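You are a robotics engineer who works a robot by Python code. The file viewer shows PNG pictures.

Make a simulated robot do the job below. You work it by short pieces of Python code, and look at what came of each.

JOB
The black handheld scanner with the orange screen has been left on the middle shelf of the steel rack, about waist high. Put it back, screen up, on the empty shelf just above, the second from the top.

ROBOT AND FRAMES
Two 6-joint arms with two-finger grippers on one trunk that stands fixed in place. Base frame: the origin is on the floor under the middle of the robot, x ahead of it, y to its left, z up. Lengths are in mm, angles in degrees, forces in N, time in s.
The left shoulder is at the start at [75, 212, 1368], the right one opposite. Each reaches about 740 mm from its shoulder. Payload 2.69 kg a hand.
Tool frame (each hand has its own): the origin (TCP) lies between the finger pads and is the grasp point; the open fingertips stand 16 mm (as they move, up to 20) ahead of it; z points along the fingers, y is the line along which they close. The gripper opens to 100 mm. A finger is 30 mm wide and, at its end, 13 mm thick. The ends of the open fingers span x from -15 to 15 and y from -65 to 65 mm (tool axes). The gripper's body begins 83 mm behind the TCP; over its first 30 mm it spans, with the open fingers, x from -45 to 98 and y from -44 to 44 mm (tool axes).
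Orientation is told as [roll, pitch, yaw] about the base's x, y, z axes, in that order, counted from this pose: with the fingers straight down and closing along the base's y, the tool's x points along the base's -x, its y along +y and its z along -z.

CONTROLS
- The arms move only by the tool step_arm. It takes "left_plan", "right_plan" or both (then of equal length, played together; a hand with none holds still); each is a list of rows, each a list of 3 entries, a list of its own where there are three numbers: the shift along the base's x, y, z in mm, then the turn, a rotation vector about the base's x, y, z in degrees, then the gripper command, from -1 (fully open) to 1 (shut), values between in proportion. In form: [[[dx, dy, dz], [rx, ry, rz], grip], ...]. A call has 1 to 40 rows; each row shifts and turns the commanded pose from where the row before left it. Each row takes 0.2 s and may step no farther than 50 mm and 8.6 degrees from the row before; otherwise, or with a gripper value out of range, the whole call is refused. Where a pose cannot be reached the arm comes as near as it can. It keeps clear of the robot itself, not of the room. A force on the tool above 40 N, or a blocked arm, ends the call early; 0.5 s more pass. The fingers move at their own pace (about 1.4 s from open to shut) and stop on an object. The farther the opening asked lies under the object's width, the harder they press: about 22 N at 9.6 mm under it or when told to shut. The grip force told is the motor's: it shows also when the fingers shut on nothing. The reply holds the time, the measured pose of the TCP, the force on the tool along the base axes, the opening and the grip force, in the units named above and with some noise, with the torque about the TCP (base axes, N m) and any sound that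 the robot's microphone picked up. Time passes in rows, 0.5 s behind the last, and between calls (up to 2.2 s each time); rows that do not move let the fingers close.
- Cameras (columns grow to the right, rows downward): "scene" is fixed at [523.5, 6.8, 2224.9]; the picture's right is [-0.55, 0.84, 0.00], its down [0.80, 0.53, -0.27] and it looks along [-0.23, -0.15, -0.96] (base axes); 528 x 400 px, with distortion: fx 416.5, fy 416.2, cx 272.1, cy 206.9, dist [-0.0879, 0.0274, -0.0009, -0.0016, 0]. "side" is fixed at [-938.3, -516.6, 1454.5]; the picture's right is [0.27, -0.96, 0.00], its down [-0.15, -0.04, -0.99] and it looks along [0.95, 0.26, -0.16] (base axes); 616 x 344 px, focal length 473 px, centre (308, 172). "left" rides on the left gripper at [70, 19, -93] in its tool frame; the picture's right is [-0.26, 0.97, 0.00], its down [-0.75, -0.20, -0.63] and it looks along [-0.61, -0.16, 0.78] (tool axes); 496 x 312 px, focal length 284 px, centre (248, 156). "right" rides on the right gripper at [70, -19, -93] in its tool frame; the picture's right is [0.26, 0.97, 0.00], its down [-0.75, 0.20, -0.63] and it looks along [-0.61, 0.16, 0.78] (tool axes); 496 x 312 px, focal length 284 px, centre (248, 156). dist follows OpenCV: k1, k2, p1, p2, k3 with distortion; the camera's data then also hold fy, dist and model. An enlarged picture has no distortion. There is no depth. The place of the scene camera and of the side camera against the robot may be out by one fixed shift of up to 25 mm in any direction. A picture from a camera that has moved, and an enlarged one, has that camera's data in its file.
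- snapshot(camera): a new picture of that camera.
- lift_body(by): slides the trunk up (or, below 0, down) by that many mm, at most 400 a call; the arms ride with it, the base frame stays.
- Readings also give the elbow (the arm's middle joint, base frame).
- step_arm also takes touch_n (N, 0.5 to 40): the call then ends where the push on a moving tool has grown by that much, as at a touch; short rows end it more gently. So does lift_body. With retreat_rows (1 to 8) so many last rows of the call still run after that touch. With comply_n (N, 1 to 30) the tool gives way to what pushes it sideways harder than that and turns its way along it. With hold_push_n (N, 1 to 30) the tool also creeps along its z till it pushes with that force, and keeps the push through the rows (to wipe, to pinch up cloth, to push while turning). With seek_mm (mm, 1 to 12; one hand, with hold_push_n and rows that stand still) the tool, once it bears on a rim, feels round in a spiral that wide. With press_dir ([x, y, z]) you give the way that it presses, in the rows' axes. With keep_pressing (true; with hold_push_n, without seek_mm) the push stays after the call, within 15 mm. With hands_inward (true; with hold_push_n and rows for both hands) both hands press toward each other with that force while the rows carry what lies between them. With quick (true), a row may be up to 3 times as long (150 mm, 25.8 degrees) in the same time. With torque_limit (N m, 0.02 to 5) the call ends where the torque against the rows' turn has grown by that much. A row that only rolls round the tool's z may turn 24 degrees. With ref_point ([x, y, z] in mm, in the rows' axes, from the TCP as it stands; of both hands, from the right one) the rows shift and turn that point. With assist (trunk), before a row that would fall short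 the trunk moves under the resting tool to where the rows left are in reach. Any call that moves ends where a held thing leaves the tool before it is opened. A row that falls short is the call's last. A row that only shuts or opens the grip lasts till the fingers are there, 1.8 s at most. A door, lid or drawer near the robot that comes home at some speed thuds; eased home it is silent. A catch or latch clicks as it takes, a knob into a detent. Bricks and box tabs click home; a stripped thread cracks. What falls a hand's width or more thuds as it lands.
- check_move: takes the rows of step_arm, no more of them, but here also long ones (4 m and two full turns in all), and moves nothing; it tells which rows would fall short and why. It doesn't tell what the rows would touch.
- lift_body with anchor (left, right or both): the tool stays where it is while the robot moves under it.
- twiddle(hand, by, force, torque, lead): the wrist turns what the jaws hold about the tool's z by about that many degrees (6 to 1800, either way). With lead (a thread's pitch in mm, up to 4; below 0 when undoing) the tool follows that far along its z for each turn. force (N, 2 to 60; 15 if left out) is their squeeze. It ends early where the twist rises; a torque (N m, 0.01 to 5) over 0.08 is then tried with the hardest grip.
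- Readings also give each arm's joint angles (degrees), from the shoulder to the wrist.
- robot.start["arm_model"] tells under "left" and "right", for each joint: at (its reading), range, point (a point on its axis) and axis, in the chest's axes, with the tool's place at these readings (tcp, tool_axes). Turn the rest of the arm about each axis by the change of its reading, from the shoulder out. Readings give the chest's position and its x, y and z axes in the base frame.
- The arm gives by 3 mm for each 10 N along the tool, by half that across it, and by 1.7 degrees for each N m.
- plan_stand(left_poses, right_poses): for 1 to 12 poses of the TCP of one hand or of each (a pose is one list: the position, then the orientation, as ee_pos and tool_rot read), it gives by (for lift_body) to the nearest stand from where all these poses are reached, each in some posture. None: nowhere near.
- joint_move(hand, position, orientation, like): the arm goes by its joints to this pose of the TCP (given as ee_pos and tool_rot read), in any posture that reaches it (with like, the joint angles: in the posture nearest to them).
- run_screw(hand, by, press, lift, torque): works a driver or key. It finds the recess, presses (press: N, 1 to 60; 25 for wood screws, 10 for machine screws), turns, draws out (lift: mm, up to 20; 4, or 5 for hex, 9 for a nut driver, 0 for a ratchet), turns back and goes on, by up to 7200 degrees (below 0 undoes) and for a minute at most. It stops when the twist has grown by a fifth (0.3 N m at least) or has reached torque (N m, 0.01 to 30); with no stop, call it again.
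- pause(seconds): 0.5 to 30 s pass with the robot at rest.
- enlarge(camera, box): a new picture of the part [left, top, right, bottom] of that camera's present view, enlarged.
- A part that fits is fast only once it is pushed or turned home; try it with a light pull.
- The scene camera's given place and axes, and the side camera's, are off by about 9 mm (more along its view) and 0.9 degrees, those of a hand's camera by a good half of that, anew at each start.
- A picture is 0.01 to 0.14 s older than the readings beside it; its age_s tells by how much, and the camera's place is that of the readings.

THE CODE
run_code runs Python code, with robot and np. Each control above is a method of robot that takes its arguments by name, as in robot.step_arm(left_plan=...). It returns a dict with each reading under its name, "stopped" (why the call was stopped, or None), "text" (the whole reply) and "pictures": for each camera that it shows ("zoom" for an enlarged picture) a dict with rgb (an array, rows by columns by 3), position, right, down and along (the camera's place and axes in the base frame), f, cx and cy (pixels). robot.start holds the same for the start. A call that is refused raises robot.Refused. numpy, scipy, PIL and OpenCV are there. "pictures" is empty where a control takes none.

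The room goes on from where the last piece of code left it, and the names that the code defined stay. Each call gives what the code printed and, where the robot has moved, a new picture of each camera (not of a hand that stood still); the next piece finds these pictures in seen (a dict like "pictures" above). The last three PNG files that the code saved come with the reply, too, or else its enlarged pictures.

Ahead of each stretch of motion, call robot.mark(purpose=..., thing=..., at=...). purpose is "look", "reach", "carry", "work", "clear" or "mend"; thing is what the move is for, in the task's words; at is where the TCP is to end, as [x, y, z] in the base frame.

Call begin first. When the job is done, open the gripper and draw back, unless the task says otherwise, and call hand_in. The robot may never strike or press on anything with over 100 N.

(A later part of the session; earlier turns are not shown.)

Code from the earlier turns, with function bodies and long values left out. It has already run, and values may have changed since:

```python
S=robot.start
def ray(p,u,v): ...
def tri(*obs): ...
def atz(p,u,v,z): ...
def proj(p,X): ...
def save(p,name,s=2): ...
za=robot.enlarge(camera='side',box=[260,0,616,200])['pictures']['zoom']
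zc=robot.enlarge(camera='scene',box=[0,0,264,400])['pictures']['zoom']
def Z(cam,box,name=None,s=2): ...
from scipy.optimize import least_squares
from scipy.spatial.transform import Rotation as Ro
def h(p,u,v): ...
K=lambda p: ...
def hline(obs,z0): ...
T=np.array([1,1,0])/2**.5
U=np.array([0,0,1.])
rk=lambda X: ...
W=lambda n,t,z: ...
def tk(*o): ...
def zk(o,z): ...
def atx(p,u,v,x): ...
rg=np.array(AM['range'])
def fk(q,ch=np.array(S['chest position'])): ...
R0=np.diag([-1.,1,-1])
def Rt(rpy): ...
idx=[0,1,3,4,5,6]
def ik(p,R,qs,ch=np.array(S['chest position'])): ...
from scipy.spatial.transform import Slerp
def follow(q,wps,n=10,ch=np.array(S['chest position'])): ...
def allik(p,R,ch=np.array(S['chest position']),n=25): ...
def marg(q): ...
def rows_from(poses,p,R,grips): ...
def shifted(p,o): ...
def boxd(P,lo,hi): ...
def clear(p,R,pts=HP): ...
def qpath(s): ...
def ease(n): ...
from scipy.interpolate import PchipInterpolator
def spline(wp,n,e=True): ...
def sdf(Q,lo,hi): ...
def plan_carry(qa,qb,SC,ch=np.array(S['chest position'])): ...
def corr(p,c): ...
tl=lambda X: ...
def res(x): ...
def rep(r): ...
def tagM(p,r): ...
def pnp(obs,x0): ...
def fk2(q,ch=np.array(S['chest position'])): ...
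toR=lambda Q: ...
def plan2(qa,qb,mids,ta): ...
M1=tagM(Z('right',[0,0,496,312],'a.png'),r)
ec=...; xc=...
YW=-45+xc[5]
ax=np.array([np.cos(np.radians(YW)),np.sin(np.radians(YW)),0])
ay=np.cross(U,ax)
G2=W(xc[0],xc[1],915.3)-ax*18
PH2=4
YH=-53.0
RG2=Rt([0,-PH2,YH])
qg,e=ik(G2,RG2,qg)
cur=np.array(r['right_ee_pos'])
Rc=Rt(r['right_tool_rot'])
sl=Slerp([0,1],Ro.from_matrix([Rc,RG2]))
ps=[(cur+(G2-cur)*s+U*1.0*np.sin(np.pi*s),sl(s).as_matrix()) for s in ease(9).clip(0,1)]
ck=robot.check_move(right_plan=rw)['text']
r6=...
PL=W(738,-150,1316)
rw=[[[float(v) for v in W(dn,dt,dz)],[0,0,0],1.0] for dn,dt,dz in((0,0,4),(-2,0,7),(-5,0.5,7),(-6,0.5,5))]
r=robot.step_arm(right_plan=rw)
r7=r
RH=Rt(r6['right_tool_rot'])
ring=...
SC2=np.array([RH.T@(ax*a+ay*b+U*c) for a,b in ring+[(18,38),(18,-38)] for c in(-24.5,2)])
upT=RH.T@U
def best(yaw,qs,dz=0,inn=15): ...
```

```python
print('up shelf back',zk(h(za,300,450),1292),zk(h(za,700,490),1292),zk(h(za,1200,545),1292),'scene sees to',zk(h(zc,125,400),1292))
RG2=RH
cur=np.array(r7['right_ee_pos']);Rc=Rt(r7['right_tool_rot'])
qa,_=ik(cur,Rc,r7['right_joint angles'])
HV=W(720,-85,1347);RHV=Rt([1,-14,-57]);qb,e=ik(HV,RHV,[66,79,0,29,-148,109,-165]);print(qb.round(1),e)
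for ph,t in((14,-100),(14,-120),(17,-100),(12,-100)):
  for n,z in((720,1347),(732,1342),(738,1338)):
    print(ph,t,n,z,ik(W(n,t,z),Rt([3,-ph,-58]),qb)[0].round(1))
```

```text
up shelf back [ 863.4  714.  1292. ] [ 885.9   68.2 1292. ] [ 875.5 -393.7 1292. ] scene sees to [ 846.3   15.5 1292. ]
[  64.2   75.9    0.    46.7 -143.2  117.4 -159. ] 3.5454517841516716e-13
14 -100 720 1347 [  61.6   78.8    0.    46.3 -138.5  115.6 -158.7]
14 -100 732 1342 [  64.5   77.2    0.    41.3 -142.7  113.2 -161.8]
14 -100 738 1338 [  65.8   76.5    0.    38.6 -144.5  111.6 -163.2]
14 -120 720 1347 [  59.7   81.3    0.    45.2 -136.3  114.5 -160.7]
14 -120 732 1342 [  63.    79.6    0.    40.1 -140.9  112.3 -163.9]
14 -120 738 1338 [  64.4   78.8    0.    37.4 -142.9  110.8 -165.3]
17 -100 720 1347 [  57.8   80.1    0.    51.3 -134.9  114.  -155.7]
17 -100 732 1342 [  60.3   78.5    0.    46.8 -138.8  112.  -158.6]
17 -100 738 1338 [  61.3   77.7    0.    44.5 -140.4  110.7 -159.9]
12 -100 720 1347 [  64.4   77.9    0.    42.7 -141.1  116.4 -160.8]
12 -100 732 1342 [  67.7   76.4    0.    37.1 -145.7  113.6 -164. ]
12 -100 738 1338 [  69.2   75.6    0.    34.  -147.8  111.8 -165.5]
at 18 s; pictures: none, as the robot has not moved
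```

```python
HV=W(736,-105,1347);RHV=Rt([3,-16,-58]);qb,e=ik(HV,RHV,qb);print(qb.round(1),e)
f=plan2(qa,qb,[[-2,60,0,72,-124,72,-150],[-8,80,0,98,-112,75,-125],[12,95,0,105,-95,95,-112],[32,98,0,100,-90,111,-115],[40,93,0,72,-108,111,-140]],-121)
cp=[]
for u in ease(28).clip(0,1):
    q=f(u);p,R,A=fk2(q);cp.append((p,R));print(rk(p),Ro.from_matrix(R@R0).as_euler('xyz',degrees=True).round(0),q.round(0),np.round(clear(p,R,SC2)),round(sdf(toR(A),(648,-700,1252),(900,900,1294)).min()))
rw=rows_from(cp,cur,Rc,[1]*len(cp));print([round(np.linalg.norm(x[0])) for x in rw])
```

```text
[  64.1   78.     0.    42.2 -142.5  112.  -162. ] 1.5048567109178625e-13
[ 647.2 -123.5  942.1] [  0.  -4. -53.] [  12.   55.    0.   48. -126.   73. -158.] [310. 716.  14.] 104
[ 637.4 -122.9  945.1] [  0.  -4. -53.] [   9.   56.    0.   53. -125.   74. -155.] [307. 713.  14.] 101
[ 623.8 -122.   949.2] [  0.  -4. -53.] [   6.   57.    0.   59. -124.   75. -151.] [303. 709.  15.] 98
[ 606.9 -121.   955.2] [ -0.  -4. -53.] [   3.   58.    0.   66. -123.   76. -147.] [297. 703.  17.] 95
[ 587.5 -120.2  963.8] [ -0.  -4. -52.] [  -1.   60.    0.   73. -121.   78. -142.] [289. 695.  18.] 93
[ 567.7 -120.1  976.3] [ -1.  -3. -52.] [  -5.   62.    0.   80. -119.   79. -138.] [277. 683.  18.] 90
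[ 550.4 -120.8  993.8] [ -1.  -3. -52.] [  -8.   66.    0.   87. -117.   80. -133.] [260. 666.  21.] 87
[ 537.  -120.7 1016.3] [ -2.  -3. -52.] [ -11.   71.    0.   93. -113.   81. -128.] [237. 643.  24.] 85
[ 527.  -117.3 1043.3] [ -3.  -3. -52.] [ -12.   76.    0.   99. -109.   82. -123.] [211. 616.  36.] 86
[ 519.9 -108.9 1074.7] [ -4.  -3. -52.] [ -10.   81.    0.  103. -105.   84. -118.] [181. 585.  50.] 89
[ 514.3  -95.1 1111.1] [ -4.  -2. -51.] [  -7.   85.    0.  105.  -99.   88. -115.] [147. 550.  71.] 93
[ 509.3  -78.9 1152.6] [ -4.  -1. -51.] [  -1.   89.    0.  107.  -94.   93. -112.] [109. 510. 107.] 112
[ 504.6  -64.5 1196.9] [ -4.  -1. -50.] [   7.   92.    0.  108.  -89.   99. -110.] [ 71. 467. 149.] 144
[ 500.6  -54.1 1240.1] [ -3.  -1. -49.] [  14.   94.    0.  108.  -84.  104. -109.] [ 43. 425. 193.] 182
[ 499.1  -47.3 1278.2] [ -1.  -2. -48.] [  21.   96.    0.  106.  -80.  108. -109.] [ 40. 385. 233.] 214
[ 502.4  -42.7 1310.1] [  1.  -4. -48.] [  26.   97.    0.  104.  -78.  110. -110.] [ 37. 350. 268.] 230
[ 512.7  -39.6 1335.6] [  4.  -6. -48.] [  31.   98.    0.  101.  -78.  111. -112.] [ 32. 319. 295.] 240
[ 531.9  -38.5 1354.2] [  7.  -8. -48.] [  34.   98.    0.   96.  -80.  111. -116.] [ 40. 293. 314.] 244
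[ 559.3  -40.9 1365.9] [  9. -11. -49.] [  36.   97.    0.   90.  -84.  111. -122.] [ 49. 276. 326.] 240
[ 591.7  -47.5 1371.8] [ 11. -13. -50.] [  38.   95.    0.   84.  -90.  111. -128.] [ 58. 265. 327.] 231
[ 625.   -57.8 1373.4] [ 12. -15. -52.] [  41.   93.    0.   77.  -96.  111. -134.] [ 50. 260. 322.] 220
[ 655.8  -69.8 1372.3] [ 12. -17. -54.] [  44.   91.    0.   70. -104.  111. -140.] [ 49. 258. 314.] 209
[ 681.7  -81.1 1369.8] [ 11. -18. -56.] [  48.   88.    0.   64. -112.  111. -145.] [ 33. 259. 309.] 200
[ 701.9  -90.5 1365.8] [ 10. -18. -57.] [  52.   86.    0.   58. -119.  111. -150.] [ 26. 263. 305.] 192
[ 716.5  -97.3 1360.8] [  8. -18. -58.] [  56.   83.    0.   53. -127.  111. -154.] [ 21. 269. 301.] 186
[ 726.4 -101.6 1355.6] [  6. -18. -58.] [  59.   81.    0.   49. -133.  112. -157.] [ 18. 276. 298.] 181
[ 732.6 -103.9 1350.8] [  5. -17. -58.] [  62.   79.    0.   45. -138.  112. -160.] [ 15. 283. 294.] 179
[ 736. -105. 1347.] [  3. -16. -58.] [  64.   78.    0.   42. -142.  112. -162.] [ 12. 289. 290.] 177
[7, 10, 14, 18, 21, 23, 25, 26, 29, 33, 39, 45, 47, 45, 39, 32, 28, 27, 30, 34, 35, 33, 28, 23, 17, 12, 8, 5]
at 18 s; pictures: none, as the robot has not moved
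```

```python
cp=[fk2(f(u))[:2] for u in ease(34).clip(0,1)]
rw=rows_from(cp,cur,Rc,[1]*len(cp))
PL=W(739,-105,1319);RPL=Rt([1,-8,-58]);print(ik(PL,RPL,qb))
ck=robot.check_move(right_plan=rw+rows_from([(PL,RPL)],*cp[-1],[1]))['text'];print(ck)
if ck.startswith('every'):
    robot.mark(purpose='carry',thing='black handheld scanner',at=[float(v) for v in PL])
    r=robot.step_arm(right_plan=rw);rep(r);r8=r
    O1=tagM(Z('right',[0,0,496,312],'a.png'),r);O2=Z('side',[420,90,560,190],'b.png');O3=Z('scene',[30,90,170,210],'c.png')
```

```text
(array([  73.51878957,   73.81101119,    0.        ,   24.5083467 ,
       -154.38182476,  109.92448805, -169.68851952]), np.float64(2.0971364818384536e-13))
every row is in reach
None [ 736.  -105.  1345.7] [2.8, -16.0, -58.0] F [0.9, 0.2, -3.2] T [0.05, 0.04, -0.01] w 76.9 21.2 [64.0, 77.8, 0.0, 42.5, -142.6, 112.1, -161.6] [1.1, -1.1, 1367.6] []
at 25 s; pictures: scene, right, side, a.png, b.png, c.png
```

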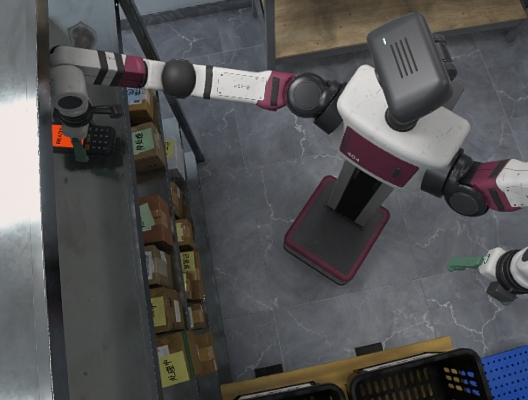

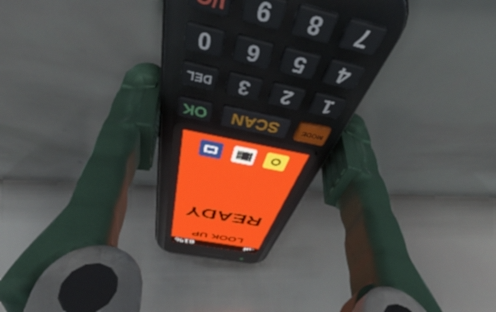

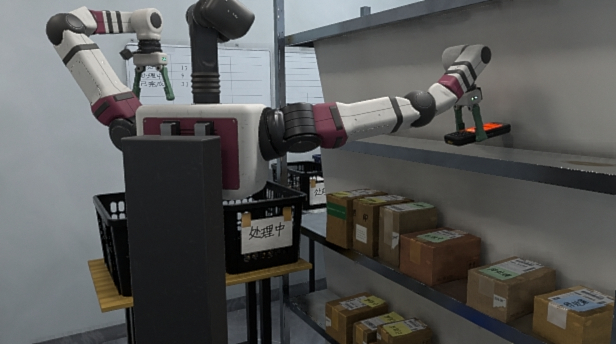

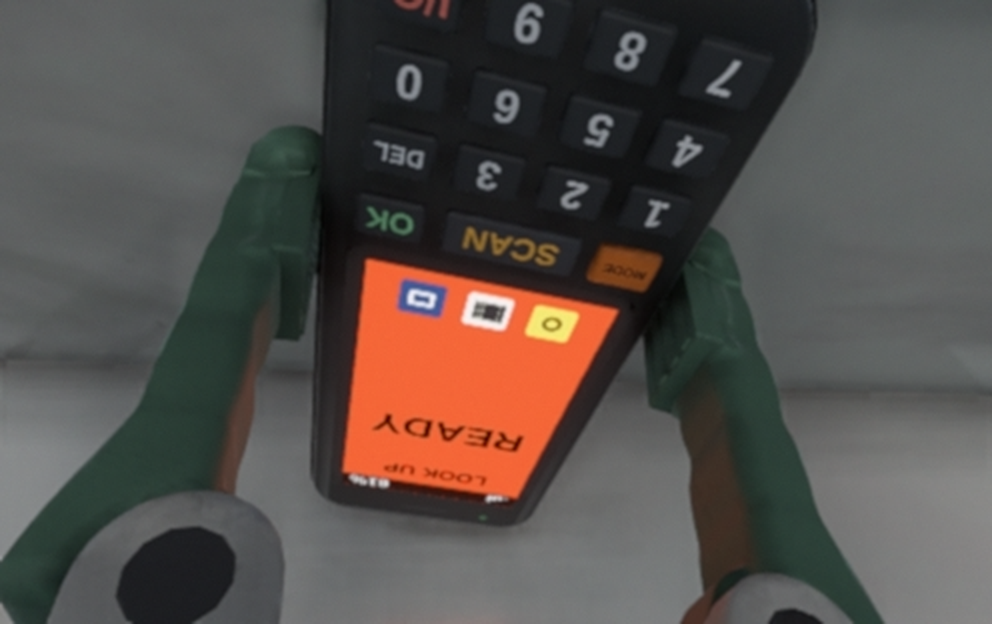

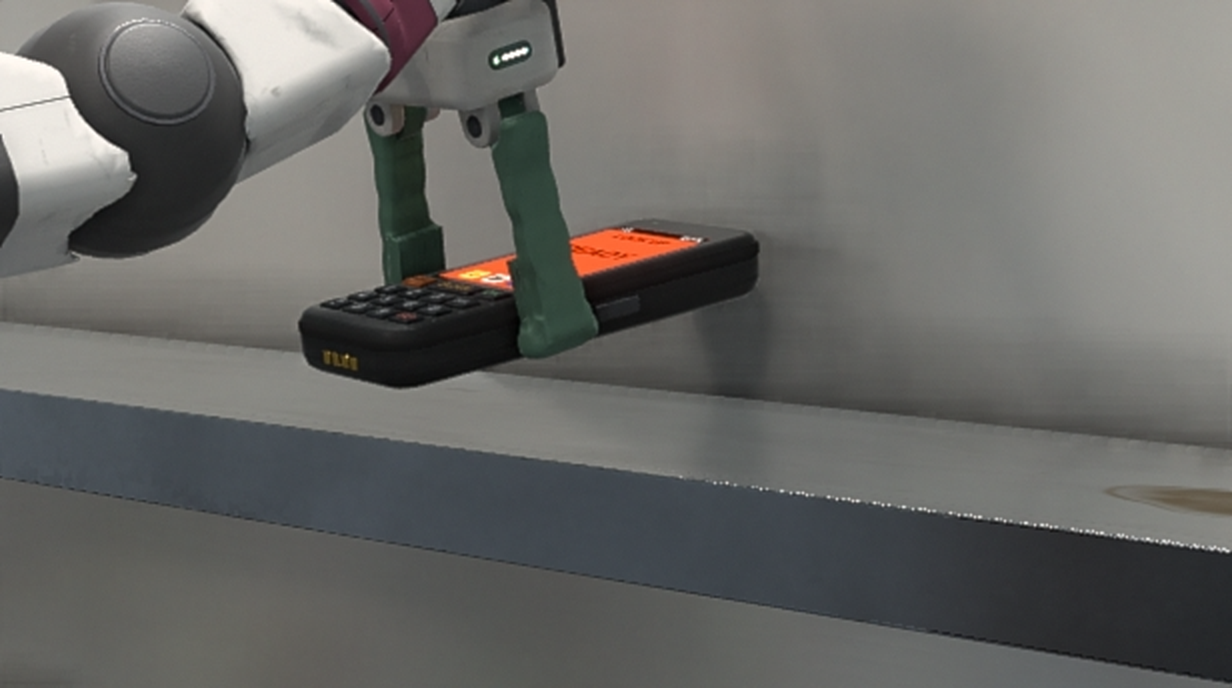

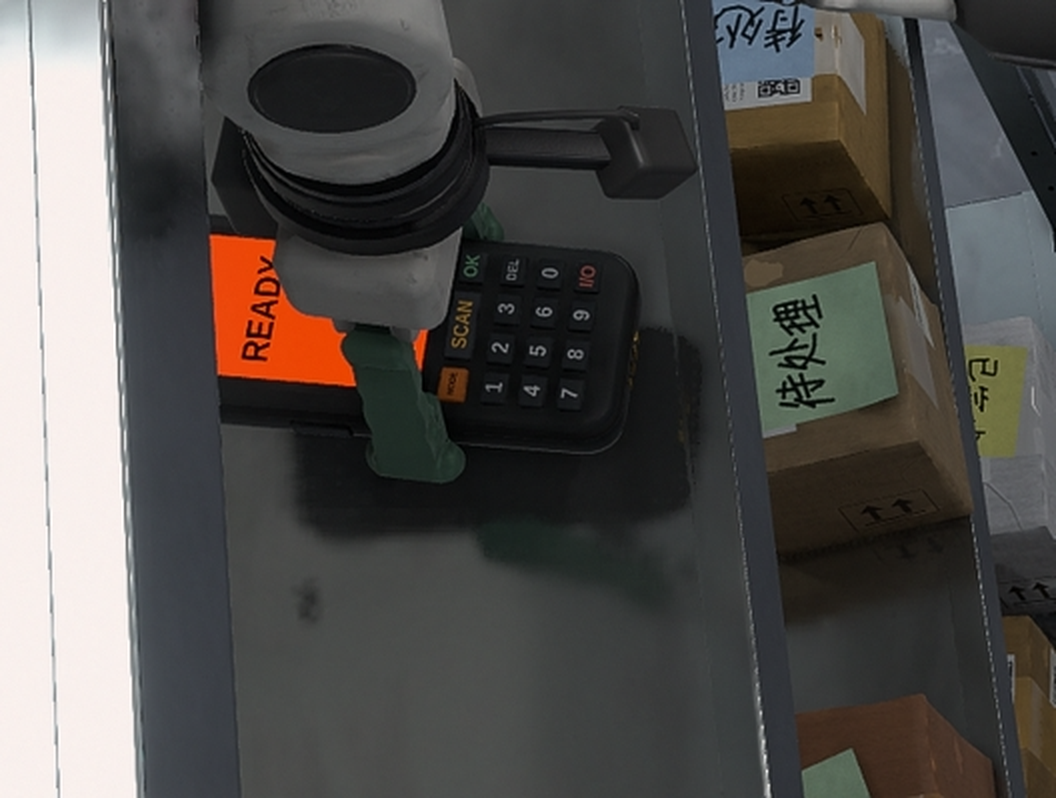

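```python
print('wall',zk(h(O1,100,362),1292.7),zk(h(O1,900,392),1292.7))
cur=np.array(r['right_ee_pos']);Rc=Rt(r['right_tool_rot'])
PL=W(739,-102,1316);RPL=Rt([0.3,-8,-59]);sl=Slerp([0,1],Ro.from_matrix([Rc,RPL]))
ps=[(cur+(PL-cur)*s,sl(a).as_matrix()) for s,a in((.12,.12),(.28,.3),(.44,.5),(.6,.72),(.72,.9),(.82,1),(.89,1),(.95,1),(1,1))]
q=qb
for p,R in ps:q,e=ik(p,R,q);print(rk(p),q.round(1),round(toR(SC2@R.T+p)[:,2].min(),1))
rw=rows_from(ps,cur,Rc,[1]*len(ps))
ck=robot.check_move(right_plan=rw)['text'];print(ck)
if ck.startswith('every'):
    robot.mark(purpose='carry',thing='black handheld scanner',at=[float(v) for v in PL])
    r=robot.step_arm(right_plan=rw,touch_n=10);rep(r);r9=r
    O4=tagM(Z('right',[0,0,496,312],'a.png'),r);O5=Z('side',[435,115,525,170],'b.png')
```

```text
wall [ 877.  -286.7 1292.7] [ 875.    88.3 1292.7]
[ 736.4 -104.6 1342.1] [  64.7   77.4    0.    40.8 -143.7  112.1 -162.5] 1304.4
[ 736.9 -104.2 1337.4] [  66.1   76.5    0.    38.2 -145.7  112.2 -163.6] 1301.4
[ 737.3 -103.7 1332.6] [  68.    75.6    0.    35.  -148.2  112.2 -164.9] 1298.6
[ 737.8 -103.2 1327.9] [  70.5   74.6    0.    30.9 -151.4  111.8 -166.4] 1296.1
[ 738.2 -102.8 1324.3] [  73.1   73.7    0.    26.9 -154.5  111.1 -167.9] 1294.3
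[ 738.5 -102.5 1321.3] [  74.6   73.2    0.    24.3 -156.2  110.4 -168.7] 1292.4
[ 738.7 -102.3 1319.3] [  74.    73.2    0.    24.6 -155.7  110.3 -168.5] 1290.3
[ 738.9 -102.2 1317.5] [  73.6   73.2    0.    24.9 -155.3  110.2 -168.3] 1288.5
[ 739. -102. 1316.] [  73.2   73.2    0.    25.1 -155.   110.1 -168.1] 1287.1
every row is in reach
None [ 737.4 -100.8 1317.7] [0.2, -7.9, -59.1] F [1.0, -0.7, 1.8] T [0.03, 0.2, 0.06] w 76.9 21.1 [73.4, 72.9, 0.0, 25.3, -155.2, 110.5, -167.8] [-1.5, 1.5, 1367.2] []
at 28 s; pictures: scene, right, side, a.png, b.png
```

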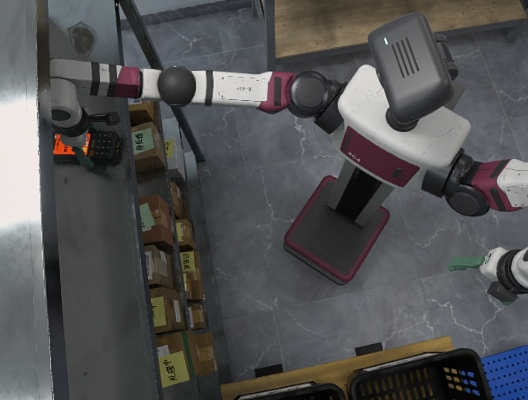

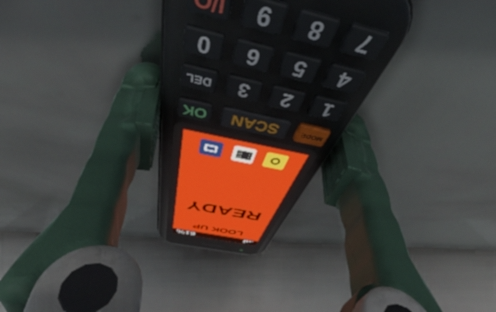

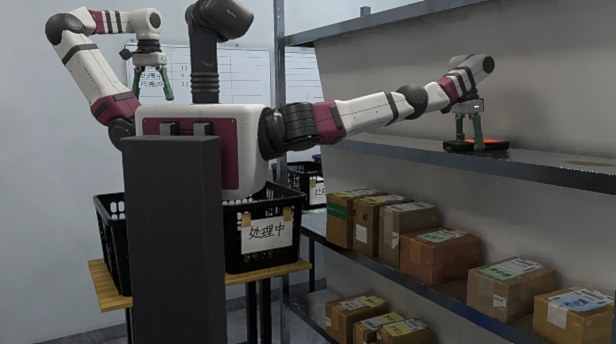

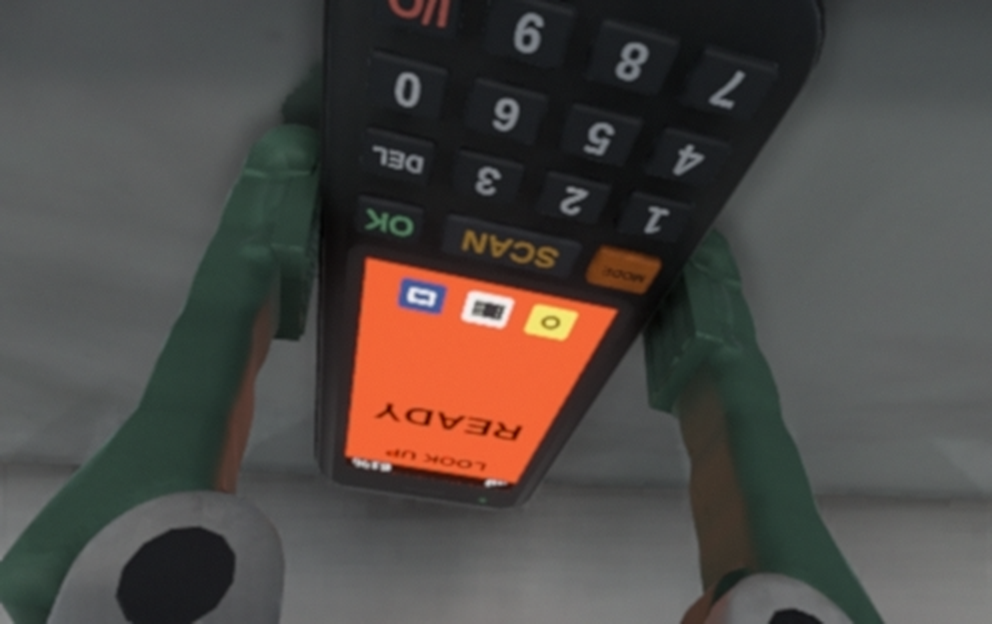

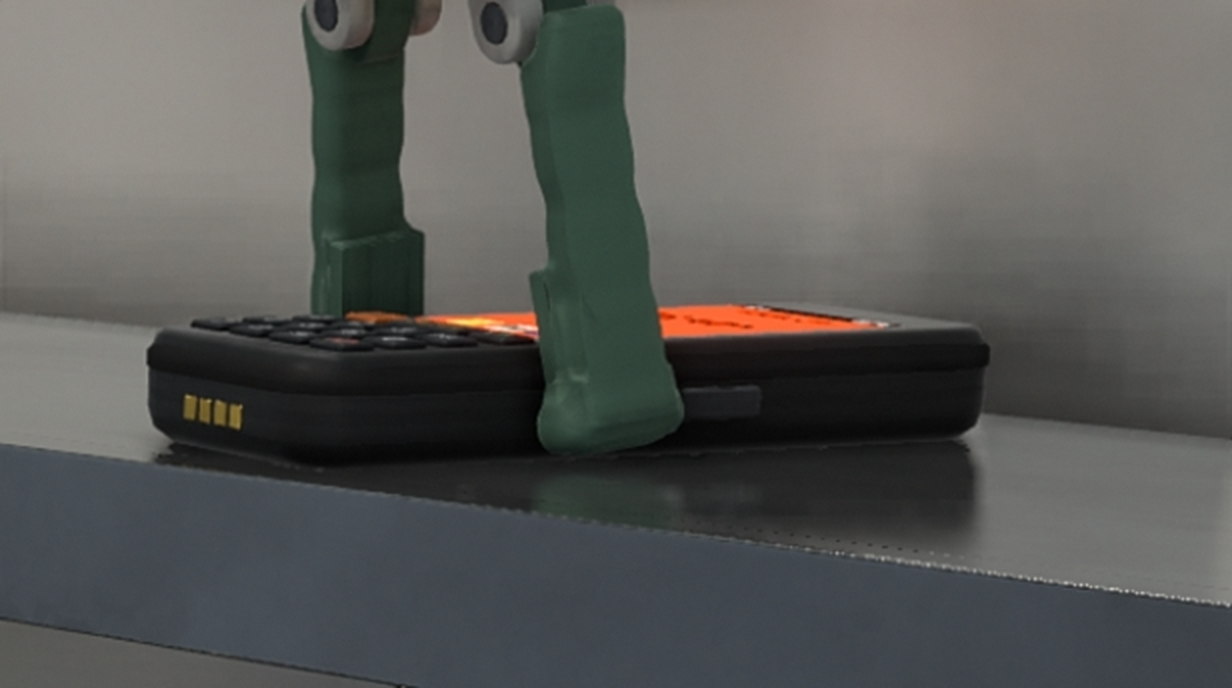

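```python
cur=np.array(r['right_ee_pos']);Rc=Rt(r['right_tool_rot']);qc,_=ik(cur,Rc,r['right_joint angles'])
qh,_=ik(W(735,-101,1350),Rt([2,-18,-59]),qb)
q2_,_=ik(W(680,-85,1380),Rt([8,-24,-56]),[48,88,0,64,-112,111,-145])
q3_=np.array([37,98,0,94,-84,111,-120.])
fr=PchipInterpolator([0,.25,.55,1],np.array([qc,qh,q2_,q3_]))
FT=np.array([(x,y,z) for x in(-15,15) for y in(-65,-50,50,65) for z in(0,17)],float)
sa=Rc@(RH.T@ax);sa[2]=0;sa/=np.linalg.norm(sa);sb=np.cross(U,sa)
ps=[]
for u in ease(16).clip(0,1):
    q=fr(u);p,R,_=fk(q);ps.append((p,R));D=FT@R.T+p-cur
    print(rk(p),q.round(),round(sdf(np.c_[D@sa,D@sb,D[:,2]],(-72,-39.5,-26),(108,39.5,3)).min(),1))
rw=[[[0,0,0],[0,0,0],-1.0]]+rows_from(ps,cur,Rc,[-1]*len(ps))
print(robot.check_move(right_plan=rw)['text'])
```

```text
[ 738.3 -100.9 1321.5] [  72.   73.    0.   28. -154.  111. -167.] 10.3
[ 739.2 -101.1 1327.2] [  70.   74.    0.   32. -152.  112. -166.] 10.3
[ 739.3 -101.5 1334.5] [  68.   75.    0.   36. -150.  112. -164.] 10.4
[ 738.  -101.6 1342.8] [  66.   76.    0.   41. -146.  113. -161.] 10.5
[ 734.3 -100.9 1351.1] [  62.   78.    0.   47. -142.  113. -158.] 13.3
[ 726.8 -101.1 1360.4] [  58.   81.    0.   53. -135.  112. -155.] 19.8
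[ 713.   -99.4 1370.1] [  53.   85.    0.   60. -127.  111. -150.] 27.0
[ 693.2  -92.1 1377.5] [  48.   89.    0.   67. -118.  110. -145.] 31.3
[ 671.3  -80.  1380.9] [  45.   91.    0.   72. -111.  110. -140.] 32.3
[ 648.3  -68.8 1380.9] [  43.   93.    0.   77. -105.  110. -136.] 38.1
[ 625.3  -59.6 1378.8] [  41.   95.    0.   82.  -99.  110. -132.] 41.9
[ 603.7  -52.5 1375.9] [  39.   96.    0.   86.  -95.  110. -129.] 51.3
[ 584.8  -47.  1373. ] [  38.   97.    0.   89.  -91.  110. -126.] 65.0
[ 569.3  -43.  1370.9] [  37.   98.    0.   91.  -88.  110. -123.] 78.3
[ 557.6  -40.2 1369.6] [  37.   98.    0.   93.  -85.  111. -121.] 89.0
[ 549.9  -38.3 1368.9] [  37.   98.    0.   94.  -84.  111. -120.] 96.3
every row is in reach
at 28 s; pictures: scene, side
```

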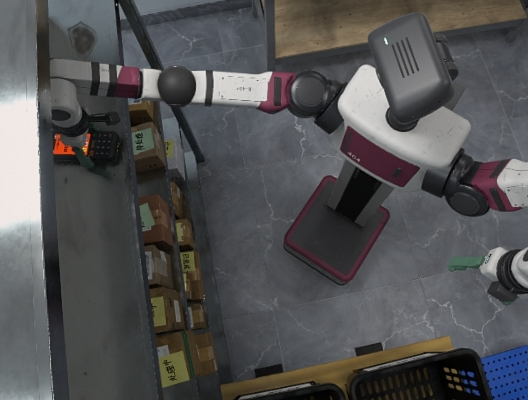

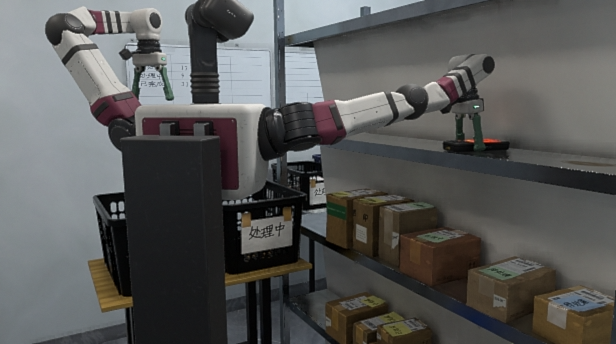

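```python
robot.mark(purpose='clear',thing='black handheld scanner',at=[float(v) for v in ps[-1][0]])
r=robot.step_arm(right_plan=rw);rep(r)
V1=Z('side',[390,220,616,344],'a.png');V2=Z('side',[435,115,525,170],'b.png');V3=Z('scene',[30,90,170,210],'c.png')
```

```text
None [ 551.5  -37.3 1367.7] [8.4, -13.1, -47.8] F [-0.8, 0.3, 0.4] T [-0.02, 0.0, -0.01] w 99.3 0.1 [37.1, 97.6, 0.0, 93.8, -84.4, 111.0, -120.0] [-1.1, 1.1, 1367.1] []
at 33 s; pictures: scene, right, side, a.png, b.png, c.png
```

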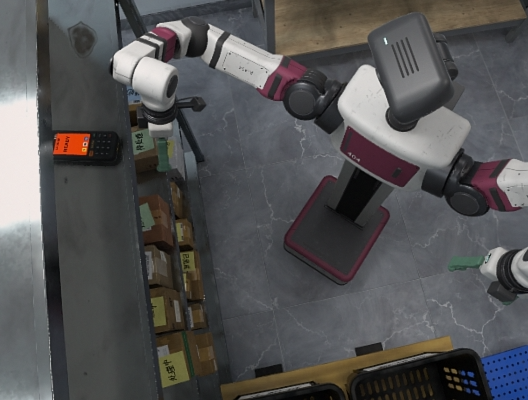

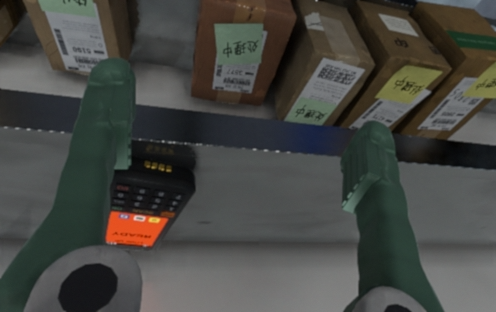

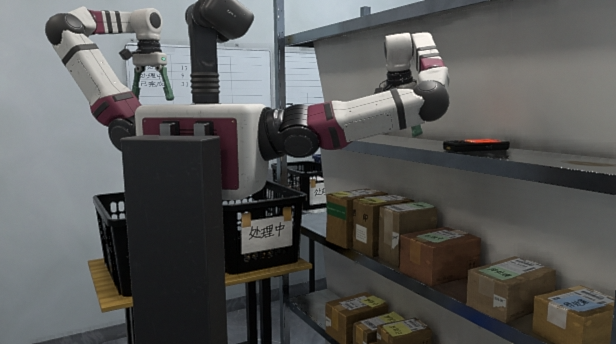

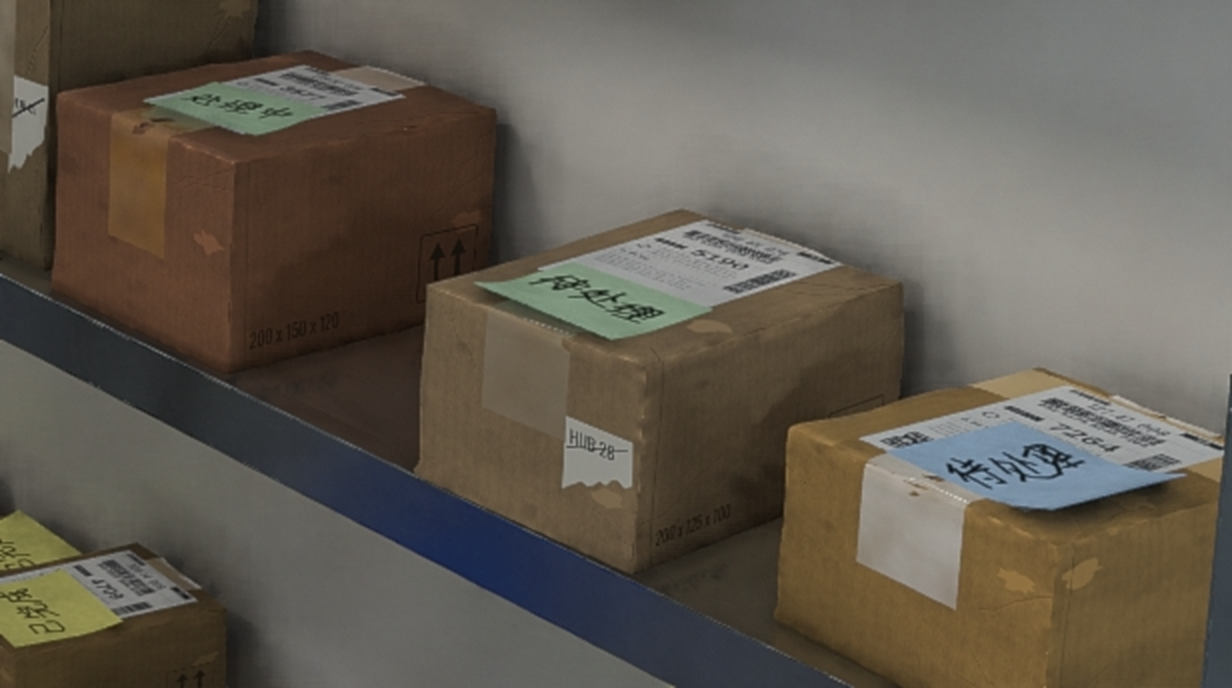

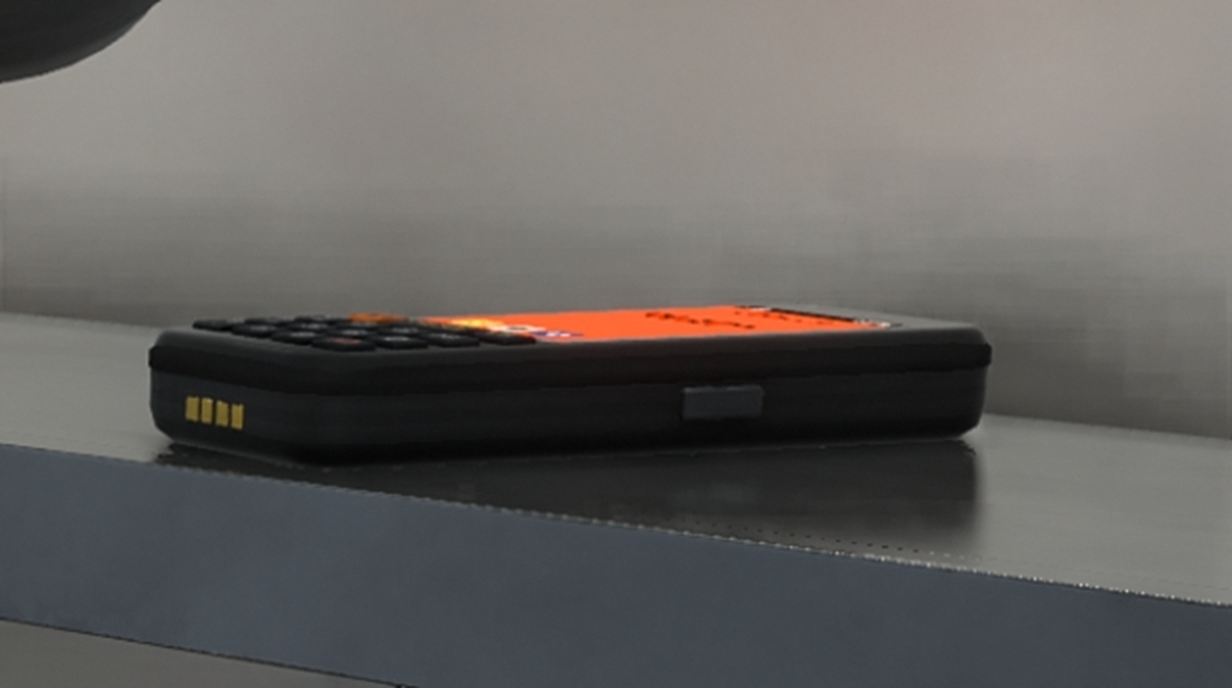

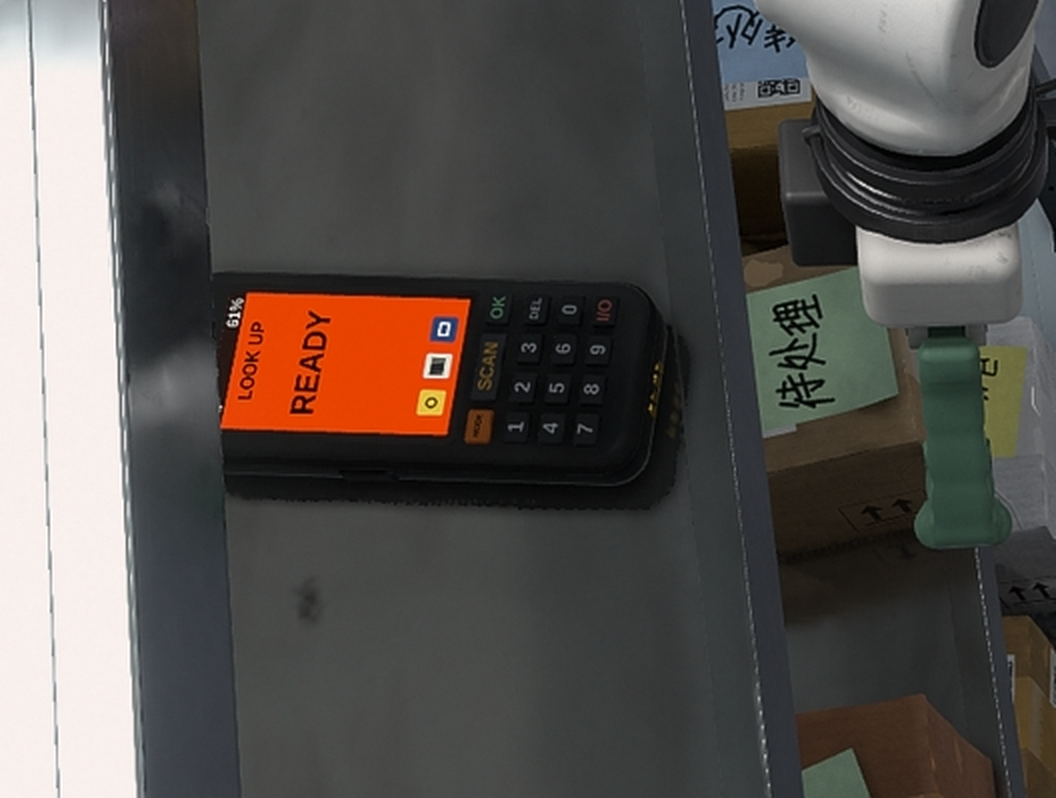

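Request:
hand_in()

```text
Handed in.
```

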